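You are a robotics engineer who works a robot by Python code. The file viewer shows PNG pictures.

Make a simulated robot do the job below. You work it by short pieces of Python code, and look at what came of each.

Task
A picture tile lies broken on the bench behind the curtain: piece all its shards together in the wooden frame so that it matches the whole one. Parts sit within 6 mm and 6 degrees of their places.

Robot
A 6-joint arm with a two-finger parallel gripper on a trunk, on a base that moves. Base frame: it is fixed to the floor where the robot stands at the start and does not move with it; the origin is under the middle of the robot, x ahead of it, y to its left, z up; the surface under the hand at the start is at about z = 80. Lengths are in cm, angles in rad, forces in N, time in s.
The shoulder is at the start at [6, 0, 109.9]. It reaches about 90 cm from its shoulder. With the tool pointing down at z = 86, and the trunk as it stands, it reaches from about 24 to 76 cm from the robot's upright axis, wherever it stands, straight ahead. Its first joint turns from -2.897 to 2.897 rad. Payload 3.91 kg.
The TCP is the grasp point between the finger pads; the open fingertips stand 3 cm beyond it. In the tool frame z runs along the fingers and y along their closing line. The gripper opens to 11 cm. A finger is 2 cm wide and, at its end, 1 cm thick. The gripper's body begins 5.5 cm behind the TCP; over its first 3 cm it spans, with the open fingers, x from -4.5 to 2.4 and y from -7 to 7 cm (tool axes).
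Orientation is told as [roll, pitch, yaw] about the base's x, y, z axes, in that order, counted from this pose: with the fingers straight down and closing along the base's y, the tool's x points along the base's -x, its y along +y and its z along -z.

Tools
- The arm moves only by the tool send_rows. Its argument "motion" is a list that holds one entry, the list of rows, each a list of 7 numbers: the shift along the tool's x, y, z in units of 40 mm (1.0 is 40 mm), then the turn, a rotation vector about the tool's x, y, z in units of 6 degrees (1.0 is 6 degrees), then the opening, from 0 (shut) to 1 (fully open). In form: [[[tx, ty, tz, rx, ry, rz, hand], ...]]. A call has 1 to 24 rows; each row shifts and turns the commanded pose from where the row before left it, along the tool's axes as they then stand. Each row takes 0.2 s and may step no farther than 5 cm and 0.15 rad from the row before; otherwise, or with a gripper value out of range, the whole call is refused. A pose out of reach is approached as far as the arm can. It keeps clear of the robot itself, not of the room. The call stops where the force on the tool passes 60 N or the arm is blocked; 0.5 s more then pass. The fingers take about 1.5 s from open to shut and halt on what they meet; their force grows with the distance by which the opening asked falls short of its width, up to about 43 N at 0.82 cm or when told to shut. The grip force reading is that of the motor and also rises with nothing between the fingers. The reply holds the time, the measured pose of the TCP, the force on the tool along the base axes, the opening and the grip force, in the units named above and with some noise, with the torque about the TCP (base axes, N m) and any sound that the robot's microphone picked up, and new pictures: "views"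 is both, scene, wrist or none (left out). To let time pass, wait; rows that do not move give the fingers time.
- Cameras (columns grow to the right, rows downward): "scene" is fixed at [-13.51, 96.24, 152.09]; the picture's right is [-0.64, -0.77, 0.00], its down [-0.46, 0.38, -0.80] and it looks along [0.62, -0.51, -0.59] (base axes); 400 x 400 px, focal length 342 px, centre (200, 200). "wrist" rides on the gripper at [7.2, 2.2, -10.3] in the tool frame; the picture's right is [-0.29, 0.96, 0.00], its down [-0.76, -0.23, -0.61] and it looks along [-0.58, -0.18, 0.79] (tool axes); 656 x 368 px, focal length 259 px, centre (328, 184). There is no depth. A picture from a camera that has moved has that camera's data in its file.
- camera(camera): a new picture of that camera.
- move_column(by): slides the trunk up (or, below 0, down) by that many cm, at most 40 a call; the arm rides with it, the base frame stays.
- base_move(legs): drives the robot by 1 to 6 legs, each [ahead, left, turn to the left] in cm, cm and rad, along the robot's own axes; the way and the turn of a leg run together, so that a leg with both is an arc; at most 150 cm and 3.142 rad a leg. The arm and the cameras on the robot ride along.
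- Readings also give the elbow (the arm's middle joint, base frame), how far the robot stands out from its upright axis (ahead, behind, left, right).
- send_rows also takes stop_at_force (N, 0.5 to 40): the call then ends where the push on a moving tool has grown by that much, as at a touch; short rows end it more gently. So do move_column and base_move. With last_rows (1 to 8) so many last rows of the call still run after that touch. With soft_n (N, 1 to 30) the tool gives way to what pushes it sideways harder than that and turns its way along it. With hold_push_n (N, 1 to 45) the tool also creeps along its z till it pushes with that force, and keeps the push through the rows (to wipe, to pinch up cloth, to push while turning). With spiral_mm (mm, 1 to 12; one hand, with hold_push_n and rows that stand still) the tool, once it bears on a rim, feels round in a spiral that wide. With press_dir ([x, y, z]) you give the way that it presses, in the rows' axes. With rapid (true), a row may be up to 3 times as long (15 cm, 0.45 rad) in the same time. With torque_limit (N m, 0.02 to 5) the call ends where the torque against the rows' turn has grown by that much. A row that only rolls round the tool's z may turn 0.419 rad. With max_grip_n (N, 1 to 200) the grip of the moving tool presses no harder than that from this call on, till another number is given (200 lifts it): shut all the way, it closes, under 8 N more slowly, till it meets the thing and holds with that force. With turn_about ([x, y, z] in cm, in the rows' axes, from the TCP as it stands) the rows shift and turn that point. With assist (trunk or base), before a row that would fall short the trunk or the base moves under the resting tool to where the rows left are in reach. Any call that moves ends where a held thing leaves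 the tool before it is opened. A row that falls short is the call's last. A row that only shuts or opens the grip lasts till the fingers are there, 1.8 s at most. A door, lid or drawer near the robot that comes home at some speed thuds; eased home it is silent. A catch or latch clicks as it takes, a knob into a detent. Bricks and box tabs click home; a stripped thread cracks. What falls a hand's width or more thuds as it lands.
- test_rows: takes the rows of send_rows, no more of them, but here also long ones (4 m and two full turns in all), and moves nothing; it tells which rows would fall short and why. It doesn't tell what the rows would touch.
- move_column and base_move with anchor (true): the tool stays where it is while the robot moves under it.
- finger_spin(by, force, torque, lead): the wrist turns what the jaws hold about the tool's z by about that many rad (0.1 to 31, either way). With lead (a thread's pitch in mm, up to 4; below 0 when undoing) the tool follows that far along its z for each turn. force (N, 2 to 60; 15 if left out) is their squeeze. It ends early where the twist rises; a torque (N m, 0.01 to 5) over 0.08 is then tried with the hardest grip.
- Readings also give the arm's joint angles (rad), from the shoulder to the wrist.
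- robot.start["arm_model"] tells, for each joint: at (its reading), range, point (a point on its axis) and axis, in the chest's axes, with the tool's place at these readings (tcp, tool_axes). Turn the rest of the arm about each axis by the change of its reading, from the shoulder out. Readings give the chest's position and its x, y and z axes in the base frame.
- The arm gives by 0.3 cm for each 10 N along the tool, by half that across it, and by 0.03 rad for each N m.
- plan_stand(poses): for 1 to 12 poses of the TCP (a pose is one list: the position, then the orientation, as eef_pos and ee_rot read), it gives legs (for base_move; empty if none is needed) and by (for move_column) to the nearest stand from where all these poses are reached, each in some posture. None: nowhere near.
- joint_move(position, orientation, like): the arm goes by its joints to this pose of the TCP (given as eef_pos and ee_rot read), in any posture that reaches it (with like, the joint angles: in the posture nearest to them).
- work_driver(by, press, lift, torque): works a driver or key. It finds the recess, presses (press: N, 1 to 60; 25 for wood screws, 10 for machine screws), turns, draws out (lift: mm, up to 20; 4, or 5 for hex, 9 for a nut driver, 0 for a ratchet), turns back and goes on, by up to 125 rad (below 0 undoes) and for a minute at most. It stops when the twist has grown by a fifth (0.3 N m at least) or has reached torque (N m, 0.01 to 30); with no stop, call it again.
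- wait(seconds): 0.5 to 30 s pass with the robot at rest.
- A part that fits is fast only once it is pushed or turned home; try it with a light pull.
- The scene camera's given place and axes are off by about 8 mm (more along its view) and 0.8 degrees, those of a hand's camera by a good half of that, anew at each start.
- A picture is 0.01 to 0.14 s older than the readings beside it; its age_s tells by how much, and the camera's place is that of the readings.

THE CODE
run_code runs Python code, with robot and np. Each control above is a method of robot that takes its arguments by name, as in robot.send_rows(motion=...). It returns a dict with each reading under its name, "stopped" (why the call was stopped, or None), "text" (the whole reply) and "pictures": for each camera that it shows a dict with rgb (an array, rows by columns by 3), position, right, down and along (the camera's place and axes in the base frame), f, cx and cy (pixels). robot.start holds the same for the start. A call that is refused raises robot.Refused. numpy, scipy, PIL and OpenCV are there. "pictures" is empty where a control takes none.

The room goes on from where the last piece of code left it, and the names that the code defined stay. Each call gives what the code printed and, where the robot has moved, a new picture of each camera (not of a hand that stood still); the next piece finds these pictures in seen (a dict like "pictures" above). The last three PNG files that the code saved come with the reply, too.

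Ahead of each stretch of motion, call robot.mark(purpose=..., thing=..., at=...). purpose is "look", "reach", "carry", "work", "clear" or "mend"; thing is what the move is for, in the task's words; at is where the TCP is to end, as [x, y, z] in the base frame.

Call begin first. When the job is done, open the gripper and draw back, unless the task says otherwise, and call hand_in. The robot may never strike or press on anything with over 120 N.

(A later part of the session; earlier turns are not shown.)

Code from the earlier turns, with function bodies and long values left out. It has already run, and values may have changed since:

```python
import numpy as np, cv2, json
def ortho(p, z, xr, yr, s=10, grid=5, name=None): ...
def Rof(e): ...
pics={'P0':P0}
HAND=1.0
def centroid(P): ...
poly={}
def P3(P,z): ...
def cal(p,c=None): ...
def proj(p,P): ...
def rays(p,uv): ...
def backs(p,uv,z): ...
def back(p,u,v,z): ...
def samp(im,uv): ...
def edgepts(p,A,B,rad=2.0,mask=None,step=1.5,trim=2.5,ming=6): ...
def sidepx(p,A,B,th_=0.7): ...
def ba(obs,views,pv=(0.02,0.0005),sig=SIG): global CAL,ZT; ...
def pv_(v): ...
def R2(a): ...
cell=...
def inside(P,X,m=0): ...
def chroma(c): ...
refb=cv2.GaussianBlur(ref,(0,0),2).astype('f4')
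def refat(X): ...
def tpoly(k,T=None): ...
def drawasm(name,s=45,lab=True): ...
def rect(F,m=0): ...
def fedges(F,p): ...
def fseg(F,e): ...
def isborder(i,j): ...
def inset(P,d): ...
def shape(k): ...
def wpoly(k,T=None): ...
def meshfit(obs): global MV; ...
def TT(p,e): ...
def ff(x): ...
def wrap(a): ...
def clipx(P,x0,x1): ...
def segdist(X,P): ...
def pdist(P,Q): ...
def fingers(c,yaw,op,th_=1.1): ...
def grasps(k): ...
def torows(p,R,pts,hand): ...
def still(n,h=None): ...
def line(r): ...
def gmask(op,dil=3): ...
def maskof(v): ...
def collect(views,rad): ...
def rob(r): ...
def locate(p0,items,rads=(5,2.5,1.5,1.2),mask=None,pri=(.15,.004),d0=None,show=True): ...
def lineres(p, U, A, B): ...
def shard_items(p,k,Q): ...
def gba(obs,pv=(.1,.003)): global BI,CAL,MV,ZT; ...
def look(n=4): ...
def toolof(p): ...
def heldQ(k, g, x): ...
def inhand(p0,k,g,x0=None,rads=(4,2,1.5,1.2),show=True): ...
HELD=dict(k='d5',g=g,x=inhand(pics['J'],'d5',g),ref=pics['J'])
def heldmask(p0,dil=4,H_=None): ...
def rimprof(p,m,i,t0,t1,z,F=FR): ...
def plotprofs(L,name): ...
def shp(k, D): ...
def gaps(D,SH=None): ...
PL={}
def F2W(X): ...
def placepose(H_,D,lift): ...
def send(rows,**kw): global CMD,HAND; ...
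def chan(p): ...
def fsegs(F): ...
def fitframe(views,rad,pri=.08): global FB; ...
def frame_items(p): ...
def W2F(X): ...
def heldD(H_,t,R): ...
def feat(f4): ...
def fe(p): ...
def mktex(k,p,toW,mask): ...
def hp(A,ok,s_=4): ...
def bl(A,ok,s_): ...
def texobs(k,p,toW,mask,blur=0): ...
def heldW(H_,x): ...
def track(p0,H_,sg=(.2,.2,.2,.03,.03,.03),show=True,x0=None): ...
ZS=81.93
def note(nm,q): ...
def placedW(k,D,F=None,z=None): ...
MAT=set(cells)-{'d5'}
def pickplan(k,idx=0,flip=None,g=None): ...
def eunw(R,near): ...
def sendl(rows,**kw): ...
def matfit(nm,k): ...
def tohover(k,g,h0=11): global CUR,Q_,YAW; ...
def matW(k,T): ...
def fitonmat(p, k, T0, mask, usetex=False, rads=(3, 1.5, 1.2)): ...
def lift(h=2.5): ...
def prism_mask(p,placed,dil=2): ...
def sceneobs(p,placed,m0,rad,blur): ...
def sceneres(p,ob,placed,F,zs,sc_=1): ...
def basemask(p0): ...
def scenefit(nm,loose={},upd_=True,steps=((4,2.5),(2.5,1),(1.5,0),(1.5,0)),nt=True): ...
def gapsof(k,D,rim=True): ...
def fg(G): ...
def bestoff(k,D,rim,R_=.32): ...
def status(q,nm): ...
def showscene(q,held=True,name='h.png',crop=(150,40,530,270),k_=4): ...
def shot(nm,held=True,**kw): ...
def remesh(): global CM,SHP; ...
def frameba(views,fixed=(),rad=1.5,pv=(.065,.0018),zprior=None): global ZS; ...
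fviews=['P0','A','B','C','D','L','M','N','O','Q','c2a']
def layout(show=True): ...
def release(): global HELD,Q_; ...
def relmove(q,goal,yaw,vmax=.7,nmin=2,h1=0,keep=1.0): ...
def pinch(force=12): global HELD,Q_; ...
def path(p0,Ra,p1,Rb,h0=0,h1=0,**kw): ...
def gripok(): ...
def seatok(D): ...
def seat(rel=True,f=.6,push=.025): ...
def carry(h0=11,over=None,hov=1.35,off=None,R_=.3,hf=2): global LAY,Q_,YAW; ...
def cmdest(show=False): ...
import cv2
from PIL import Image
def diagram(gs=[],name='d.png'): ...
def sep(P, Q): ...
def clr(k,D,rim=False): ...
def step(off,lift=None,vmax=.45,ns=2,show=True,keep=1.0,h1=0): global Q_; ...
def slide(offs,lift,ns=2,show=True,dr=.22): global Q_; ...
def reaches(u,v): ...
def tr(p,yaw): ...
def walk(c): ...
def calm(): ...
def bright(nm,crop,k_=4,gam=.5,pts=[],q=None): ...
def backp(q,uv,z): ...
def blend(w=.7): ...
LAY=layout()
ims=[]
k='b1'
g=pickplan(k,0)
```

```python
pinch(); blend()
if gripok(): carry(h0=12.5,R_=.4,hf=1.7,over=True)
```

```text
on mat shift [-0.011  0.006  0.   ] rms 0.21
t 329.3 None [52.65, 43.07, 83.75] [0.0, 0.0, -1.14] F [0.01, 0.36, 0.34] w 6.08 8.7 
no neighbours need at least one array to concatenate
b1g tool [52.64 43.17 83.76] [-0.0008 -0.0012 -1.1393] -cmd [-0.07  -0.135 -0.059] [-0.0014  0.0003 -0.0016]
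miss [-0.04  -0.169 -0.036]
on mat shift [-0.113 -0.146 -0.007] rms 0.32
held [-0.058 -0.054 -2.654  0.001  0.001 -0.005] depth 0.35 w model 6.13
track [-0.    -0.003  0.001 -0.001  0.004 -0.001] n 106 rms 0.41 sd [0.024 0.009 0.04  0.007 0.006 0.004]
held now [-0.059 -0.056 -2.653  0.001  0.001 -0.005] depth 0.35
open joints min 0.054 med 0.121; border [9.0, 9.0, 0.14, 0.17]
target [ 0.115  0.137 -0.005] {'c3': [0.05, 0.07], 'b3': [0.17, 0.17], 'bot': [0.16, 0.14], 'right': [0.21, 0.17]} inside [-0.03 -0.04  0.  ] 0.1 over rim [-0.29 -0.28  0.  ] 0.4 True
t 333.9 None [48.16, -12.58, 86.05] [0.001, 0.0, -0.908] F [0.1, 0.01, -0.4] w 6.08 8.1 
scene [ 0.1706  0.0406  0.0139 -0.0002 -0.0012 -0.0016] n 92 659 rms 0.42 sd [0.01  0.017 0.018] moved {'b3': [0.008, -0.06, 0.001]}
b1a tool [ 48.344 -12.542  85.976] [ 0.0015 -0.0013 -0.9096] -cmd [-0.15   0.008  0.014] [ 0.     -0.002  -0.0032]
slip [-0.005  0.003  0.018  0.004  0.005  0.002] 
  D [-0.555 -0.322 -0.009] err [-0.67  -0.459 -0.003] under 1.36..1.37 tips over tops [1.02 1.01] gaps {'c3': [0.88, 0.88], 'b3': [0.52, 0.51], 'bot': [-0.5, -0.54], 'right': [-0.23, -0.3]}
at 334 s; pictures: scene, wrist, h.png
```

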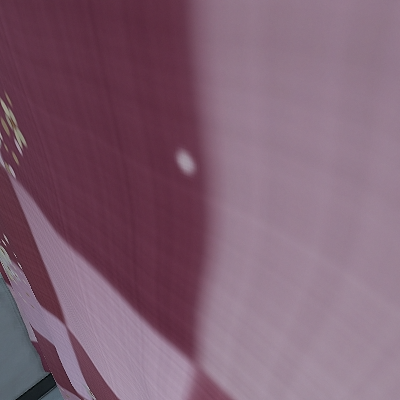

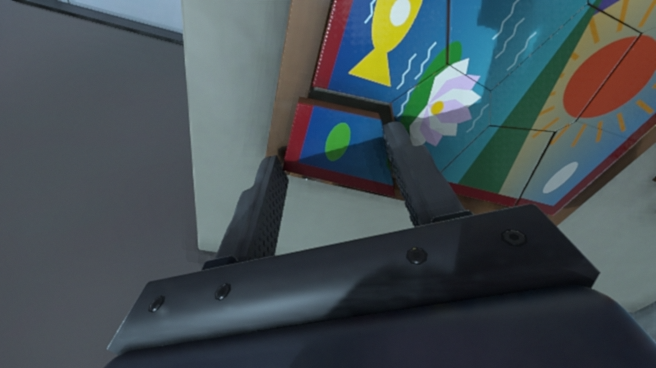

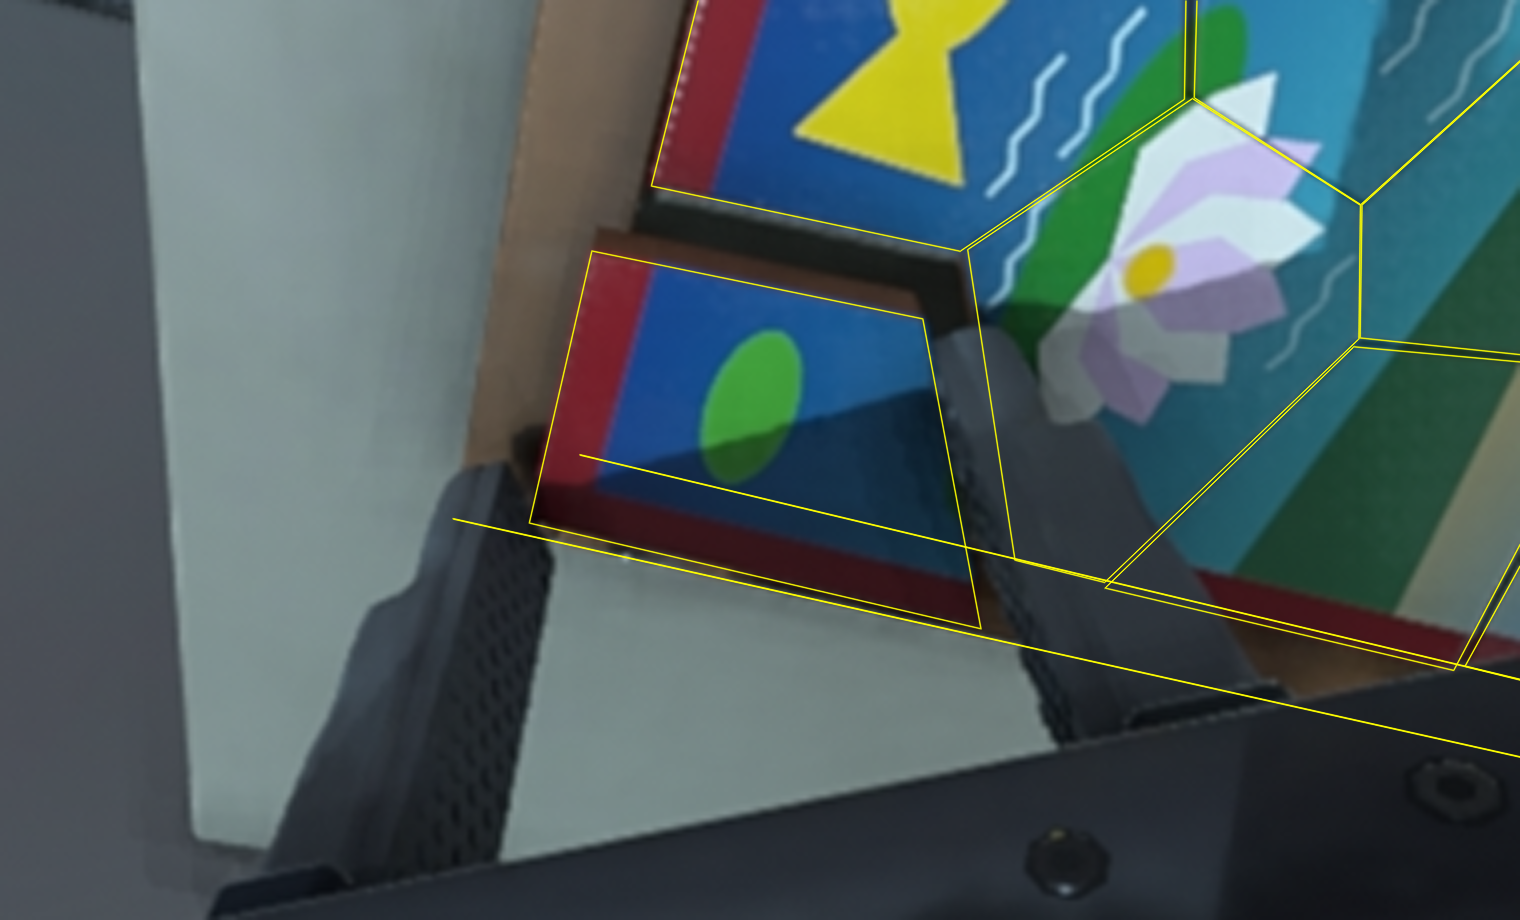

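```python
seat(rel=False,f=.85,push=.04)
```

```text
move [ 0.41   0.258 -0.756] 0.0034
t 334.9 None [48.6, -12.3, 85.3] [0.004, 0.001, -0.902] F [-0.06, 0.04, -0.53] w 6.08 8.6 
scene [ 0.1002 -0.0296 -0.003  -0.001   0.0007 -0.0002] n 126 624 rms 0.42 sd [0.009 0.013 0.015] moved {}
b1s42 tool [ 48.741 -12.256  85.31 ] [ 0.0022  0.0001 -0.9008] -cmd [-0.083  0.03   0.092] [ 0.0015 -0.0017  0.0022]
miss [-0.013  0.028  0.09 ]
slip [-0.012  0.004  0.03   0.005  0.007  0.002] 
  D [-0.139 -0.062 -0.   ] err [-0.254 -0.199  0.005] under 0.69..0.71 tips over tops [0.36 0.34] gaps {'c3': [0.35, 0.4], 'b3': [0.28, 0.3], 'bot': [-0.11, -0.11], 'right': [-0.0, -0.0]}
  clear {'b3': 0.28, 'c3': 0.35, 'rim': -0.11}
move [ 0.266  0.256 -0.15 ] -0.0054
t 336.2 None [48.87, -12.02, 85.19] [0.002, 0.0, -0.91] F [0.28, 0.01, -0.51] w 6.08 8.8 
scene [ 0.0117 -0.0322  0.0044 -0.0001  0.0001 -0.0005] n 133 619 rms 0.43 sd [0.009 0.013 0.014] moved {}
b1s43 tool [ 48.947 -11.979  85.143] [ 0.0016  0.0006 -0.9095] -cmd [-0.136  0.048  0.071] [ 0.0015 -0.0009 -0.001 ]
miss [-0.06   0.021 -0.017]
slip [-0.006  0.004  0.02   0.003  0.004  0.002] 
  D [ 0.09   0.193 -0.009] err [-0.025  0.057 -0.003] under 0.53..0.54 tips over tops [0.19 0.18] gaps {'c3': [0.05, 0.06], 'b3': [0.05, 0.03], 'bot': [0.14, 0.11], 'right': [0.28, 0.22]}
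  clear {'b3': 0.03, 'c3': 0.05, 'rim': 0.11}
at 336 s; pictures: scene, wrist, h.png
```

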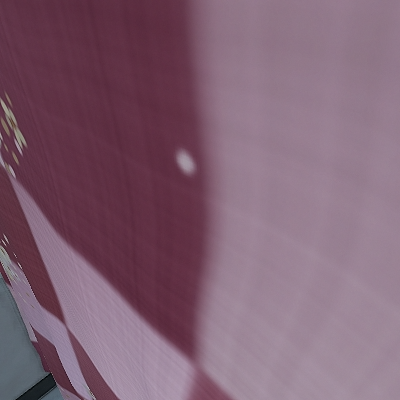

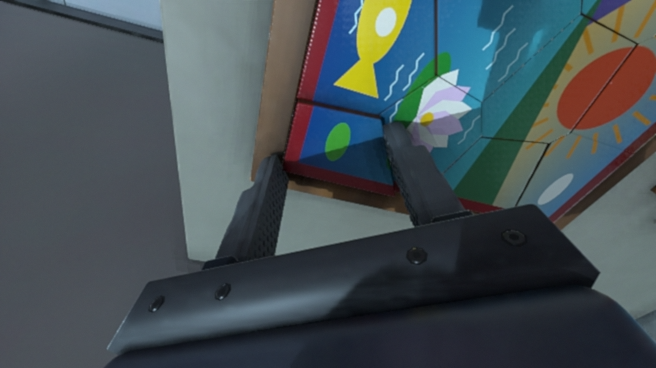

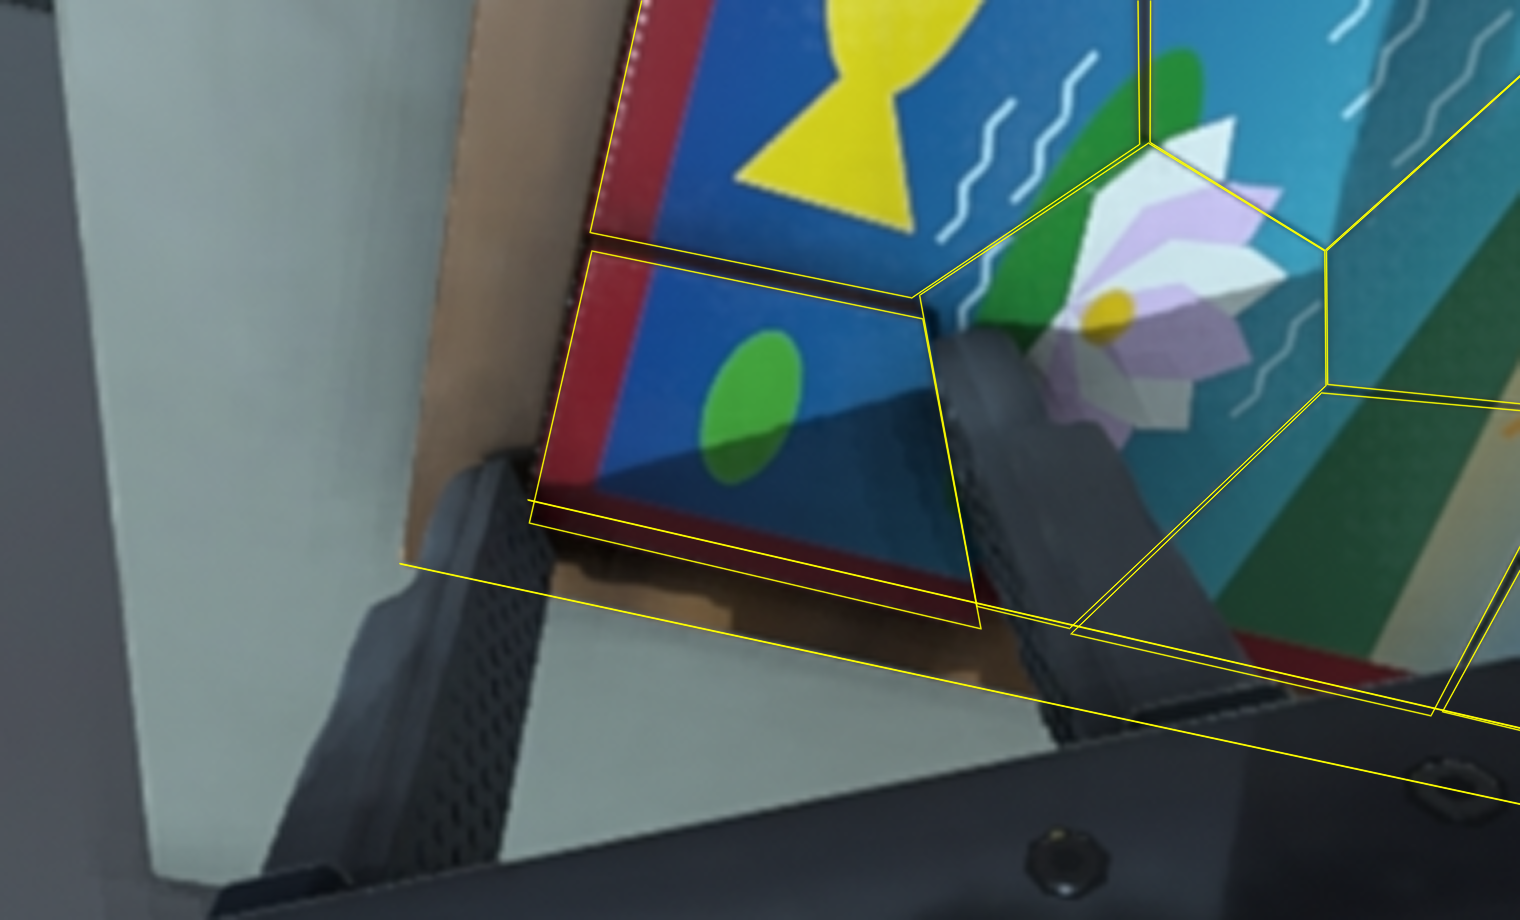

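```python
release()
```

```text
t 337.0 None [48.85, -12.02, 85.21] [0.002, 0.001, -0.91] F [0.24, -0.11, -0.32] w 6.76 0.1 
scene [ 0.011  -0.0411  0.0034 -0.0002  0.0002 -0.0003] n 130 717 rms 0.42 sd [0.009 0.013 0.013] moved {}
b1r tool [ 48.928 -11.988  85.164] [ 0.0015  0.0016 -0.9094] -cmd [-0.147  0.035  0.087] [ 0.0022 -0.0002 -0.0008]
track [-0.021  0.003  0.038  0.003  0.008 -0.001] n 113 rms 0.4 sd [0.029 0.009 0.053 0.01  0.009 0.004]
b1 D [ 0.074  0.206 -0.001] drift [-0.016  0.013  0.008] top height [0.07 0.03 0.01 0.06] gaps {'c3': [0.02, 0.08], 'b3': [0.02, 0.03], 'bot': [0.11, 0.1], 'right': [0.27, 0.26]}
at 337 s; pictures: scene, wrist, h.png
```

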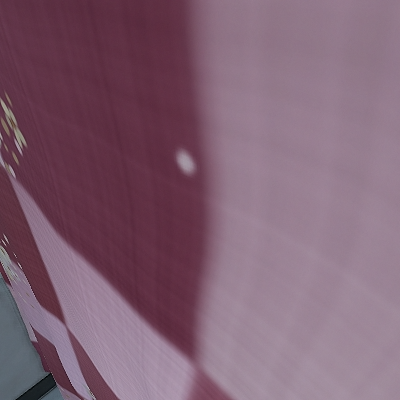

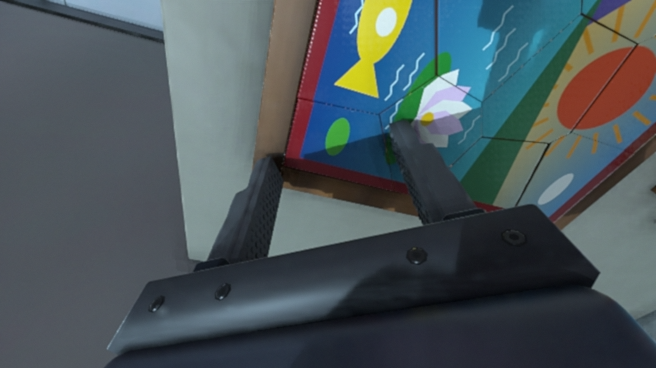

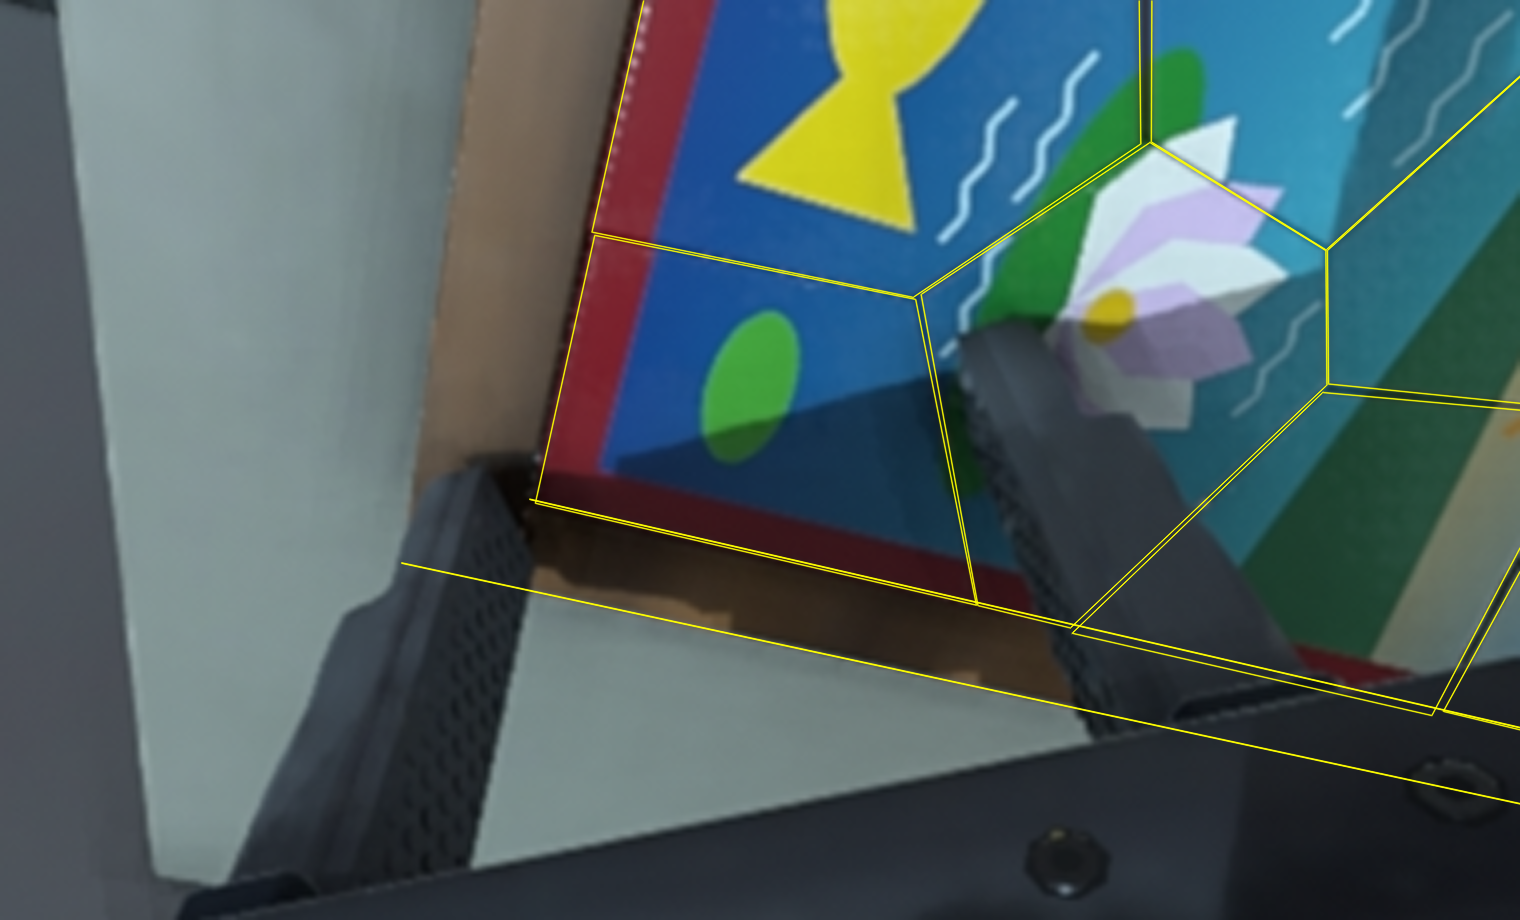

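```python
mk_=gmask(11.0); print(mk_.shape,mk_.dtype,mk_.mean())
GP=np.array([[a_,b_] for a_ in np.linspace(-11.3,11.3,12) for b_ in np.linspace(-16.3,16.3,17)]); GW=P3(F2W(GP),ZS)
res_=[]
for z_ in (98,101,104,107):
  for x_ in np.arange(42,58,1.5):
    for y_ in np.arange(-12,8,1.5):
      for w_ in (-.9,-.6,-.3,0,.2,.4):
        q_=cal(dict(pics['b1r'],tool=(np.array([x_,y_,z_]),Rof([0,0,w_])))); uv_,_=proj(q_,GW)
        ok_=(uv_[:,0]>4)&(uv_[:,0]<652)&(uv_[:,1]>4)&(uv_[:,1]<364)
        ii_=np.clip(uv_.astype(int),0,[655,367]); ok_&=~(mk_[ii_[:,1],ii_[:,0]]>0)
        res_.append((-ok_.mean(),z_,abs(w_+.9)+np.hypot(x_-48.9,y_+12)/20,x_,y_,w_))
for z_ in (98,101,104,107): print([np.round(r_,2).tolist() for r_ in sorted(r_ for r_ in res_ if r_[1]==z_)[:3]])
```

```text
(368, 656) uint8 0.3843244631495228
[[-0.93, 98.0, 2.28, 49.5, 7.5, 0.4], [-0.92, 98.0, 2.2, 49.5, 6.0, 0.4], [-0.91, 98.0, 2.2, 48.0, 6.0, 0.4]]
[[-0.95, 101.0, 2.2, 49.5, 6.0, 0.4], [-0.94, 101.0, 2.13, 49.5, 4.5, 0.4], [-0.94, 101.0, 2.28, 48.0, 7.5, 0.4]]
[[-0.97, 104.0, 2.13, 49.5, 4.5, 0.4], [-0.96, 104.0, 2.05, 49.5, 3.0, 0.4], [-0.96, 104.0, 2.28, 48.0, 7.5, 0.4]]
[[-0.98, 107.0, 2.05, 49.5, 3.0, 0.4], [-0.98, 107.0, 2.13, 48.0, 4.5, 0.4], [-0.97, 107.0, 2.13, 49.5, 4.5, 0.4]]
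at 337 s; pictures: none, as the robot has not moved
```

```python
tc_,Rq_=cmdest(); goal_=np.array([49.5,4.5,106.])
pts_=path(tc_,Rq_,goal_,[0,0,.4],14,0); hand_=[HAND if p_[2]-tc_[2]<2 else 1.0 for p_,_ in pts_]
robot.mark(purpose='clear',thing='picture tile',at=[float(v_) for v_ in goal_])
r=sendl(torows(tc_,Rq_,pts_,hand_)+still(2,1.0)); YAW=.4; line(r)
PL0={k_:v_.copy() for k_,v_ in PL.items()}
Q_=shot('end',held=False,loose={k_:.06 for k_ in PL})
for k_ in sorted(PL,key=lambda k_:cell[k_]): print(k_,cell[k_],'off %.1f mm, %.1f deg'%(np.linalg.norm(PL[k_][:2])*10,np.degrees(PL[k_][2])),'change',(PL[k_]-PL0[k_]).round(3))
X_,Y_=np.meshgrid(np.arange(12,-12,-1/36),np.arange(17,-17,-1/36),indexing='ij')
uv_,_=proj(Q_,P3(F2W(np.c_[X_.ravel(),Y_.ravel()]),ZS)); uv_=uv_.reshape(X_.shape+(2,))
Image.fromarray(cv2.remap(pics['end']['rgb'],(uv_[...,0]-.5).astype('f4'),(uv_[...,1]-.5).astype('f4'),cv2.INTER_CUBIC)).save('final.png')
print(type(refb),getattr(refb,'shape',None))
```

```text
t 339.8 None [49.38, 4.45, 106.1] [0.001, 0.002, 0.401] F [-0.06, 0.21, -0.24] w 10.99 0.0 
scene [0.0118 0.0655 0.0326 0.0016 0.001  0.0014] n 198 1910 rms 0.53 sd [0.037 0.039 0.023] moved {'d5': [0.017, -0.028, -0.004], 'c2': [0.03, 0.005, 0.004], 'b4': [0.039, 0.017, -0.007], 'c5': [0.002, 0.1, 0.016], 'd1': [-0.031, -0.005, -0.005], 'd2': [0.016, -0.081, -0.007], 'b5': [-0.03, 0.013, 0.001], 'a3': [0.064, -0.002, 0.001], 'd3': [-0.03, 0.049, 0.003], 'c4': [0.043, 0.02, 0.001], 'c1': [-0.028, 0.031, 0.006], 'd4': [0.051, -0.062, 0.006], 'a5': [-0.065, -0.044, -0.002], 'b1': [-0.015, -0.013, -0.012]}
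end tool [ 49.407   4.57  106.177] [0.0019 0.0015 0.4021] -cmd [0.009 0.111 0.177] [0.0011 0.002  0.0019]
c2 (0, 0) off 0.8 mm, 0.7 deg change [0.03  0.005 0.004]
c5 (0, 1) off 0.8 mm, 0.5 deg change [0.002 0.1   0.016]
a3 (0, 2) off 0.4 mm, -0.5 deg change [ 0.064 -0.002  0.001]
c1 (0, 3) off 1.6 mm, -0.3 deg change [-0.028  0.031  0.006]
d4 (0, 4) off 1.6 mm, -0.3 deg change [ 0.051 -0.062  0.006]
d5 (1, 0) off 0.7 mm, -0.1 deg change [ 0.017 -0.028 -0.004]
d1 (1, 1) off 0.7 mm, -0.5 deg change [-0.031 -0.005 -0.005]
d3 (1, 2) off 1.2 mm, -0.9 deg change [-0.03   0.049  0.003]
b2 (1, 3) off 1.1 mm, -0.7 deg change [-0.012  0.017 -0.001]
a5 (1, 4) off 1.2 mm, -0.1 deg change [-0.065 -0.044 -0.002]
b4 (2, 0) off 1.2 mm, -1.3 deg change [ 0.039  0.017 -0.007]
d2 (2, 1) off 2.0 mm, -0.1 deg change [ 0.016 -0.081 -0.007]
c4 (2, 2) off 1.7 mm, -0.4 deg change [0.043 0.02  0.001]
a2 (2, 3) off 1.5 mm, -0.9 deg change [-0.017  0.023 -0.002]
c3 (2, 4) off 2.0 mm, -0.4 deg change [ 0.009 -0.004  0.004]
a4 (3, 0) off 1.8 mm, -0.3 deg change [-0.012 -0.012 -0.002]
b5 (3, 1) off 1.3 mm, -0.9 deg change [-0.03   0.013  0.001]
a1 (3, 2) off 1.2 mm, -0.7 deg change [-0.018  0.005  0.001]
b3 (3, 3) off 1.3 mm, -0.3 deg change [-0.006  0.002 -0.001]
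b1 (3, 4) off 2.0 mm, -0.7 deg change [-0.015 -0.013 -0.012]
<class 'numpy.ndarray'> (800, 1200, 3)
at 340 s; pictures: scene, wrist, final.png
```

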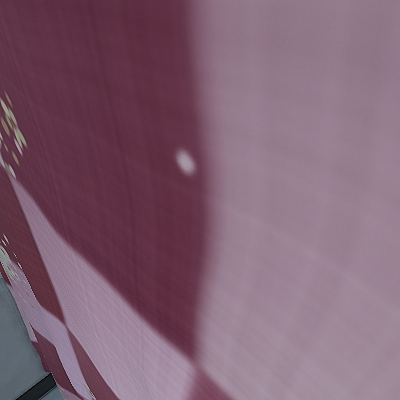

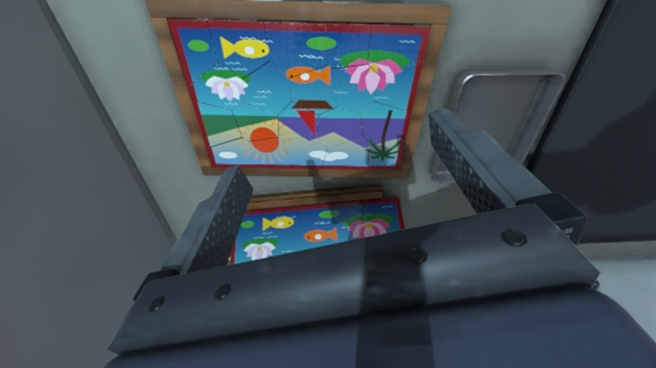

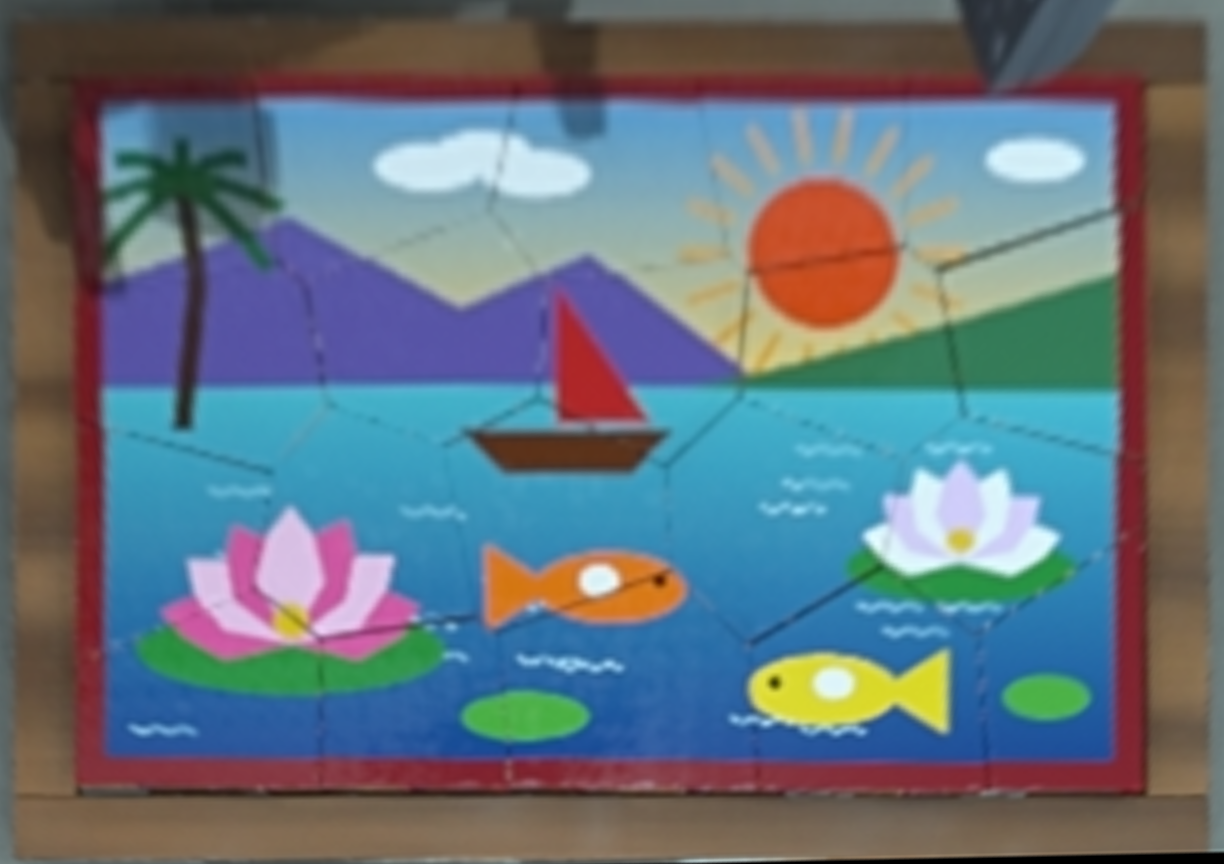

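```python
a_=np.array(Image.open('final.png'))[72:792,72:1152]; b_=cv2.resize(np.clip(refb,0,255).astype(np.uint8),(1080,720))
Image.fromarray(cv2.resize(np.hstack([a_,b_]),None,fx=.75,fy=.75,interpolation=cv2.INTER_AREA)).save('cmp.png'); print(MAT,len(PL),HELD)
```

```text
set() 20 None
at 340 s; pictures: cmp.png
```

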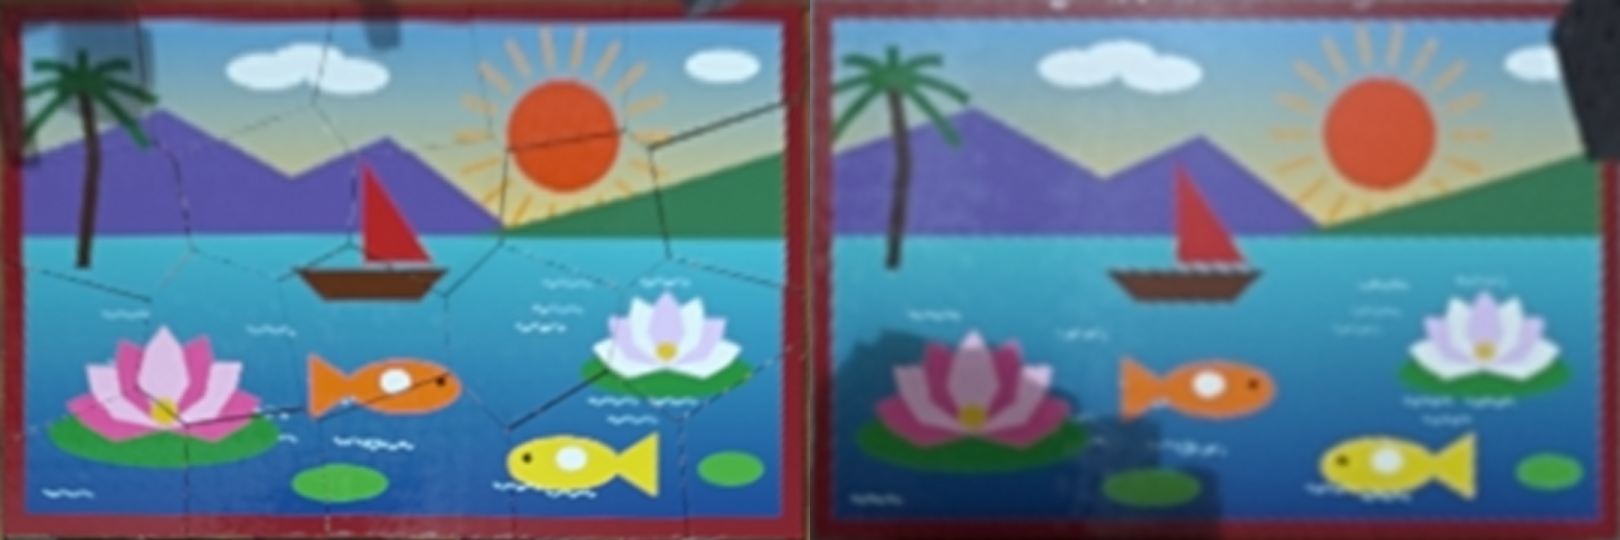

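Request:
hand_in()

```text
Handed in.
```

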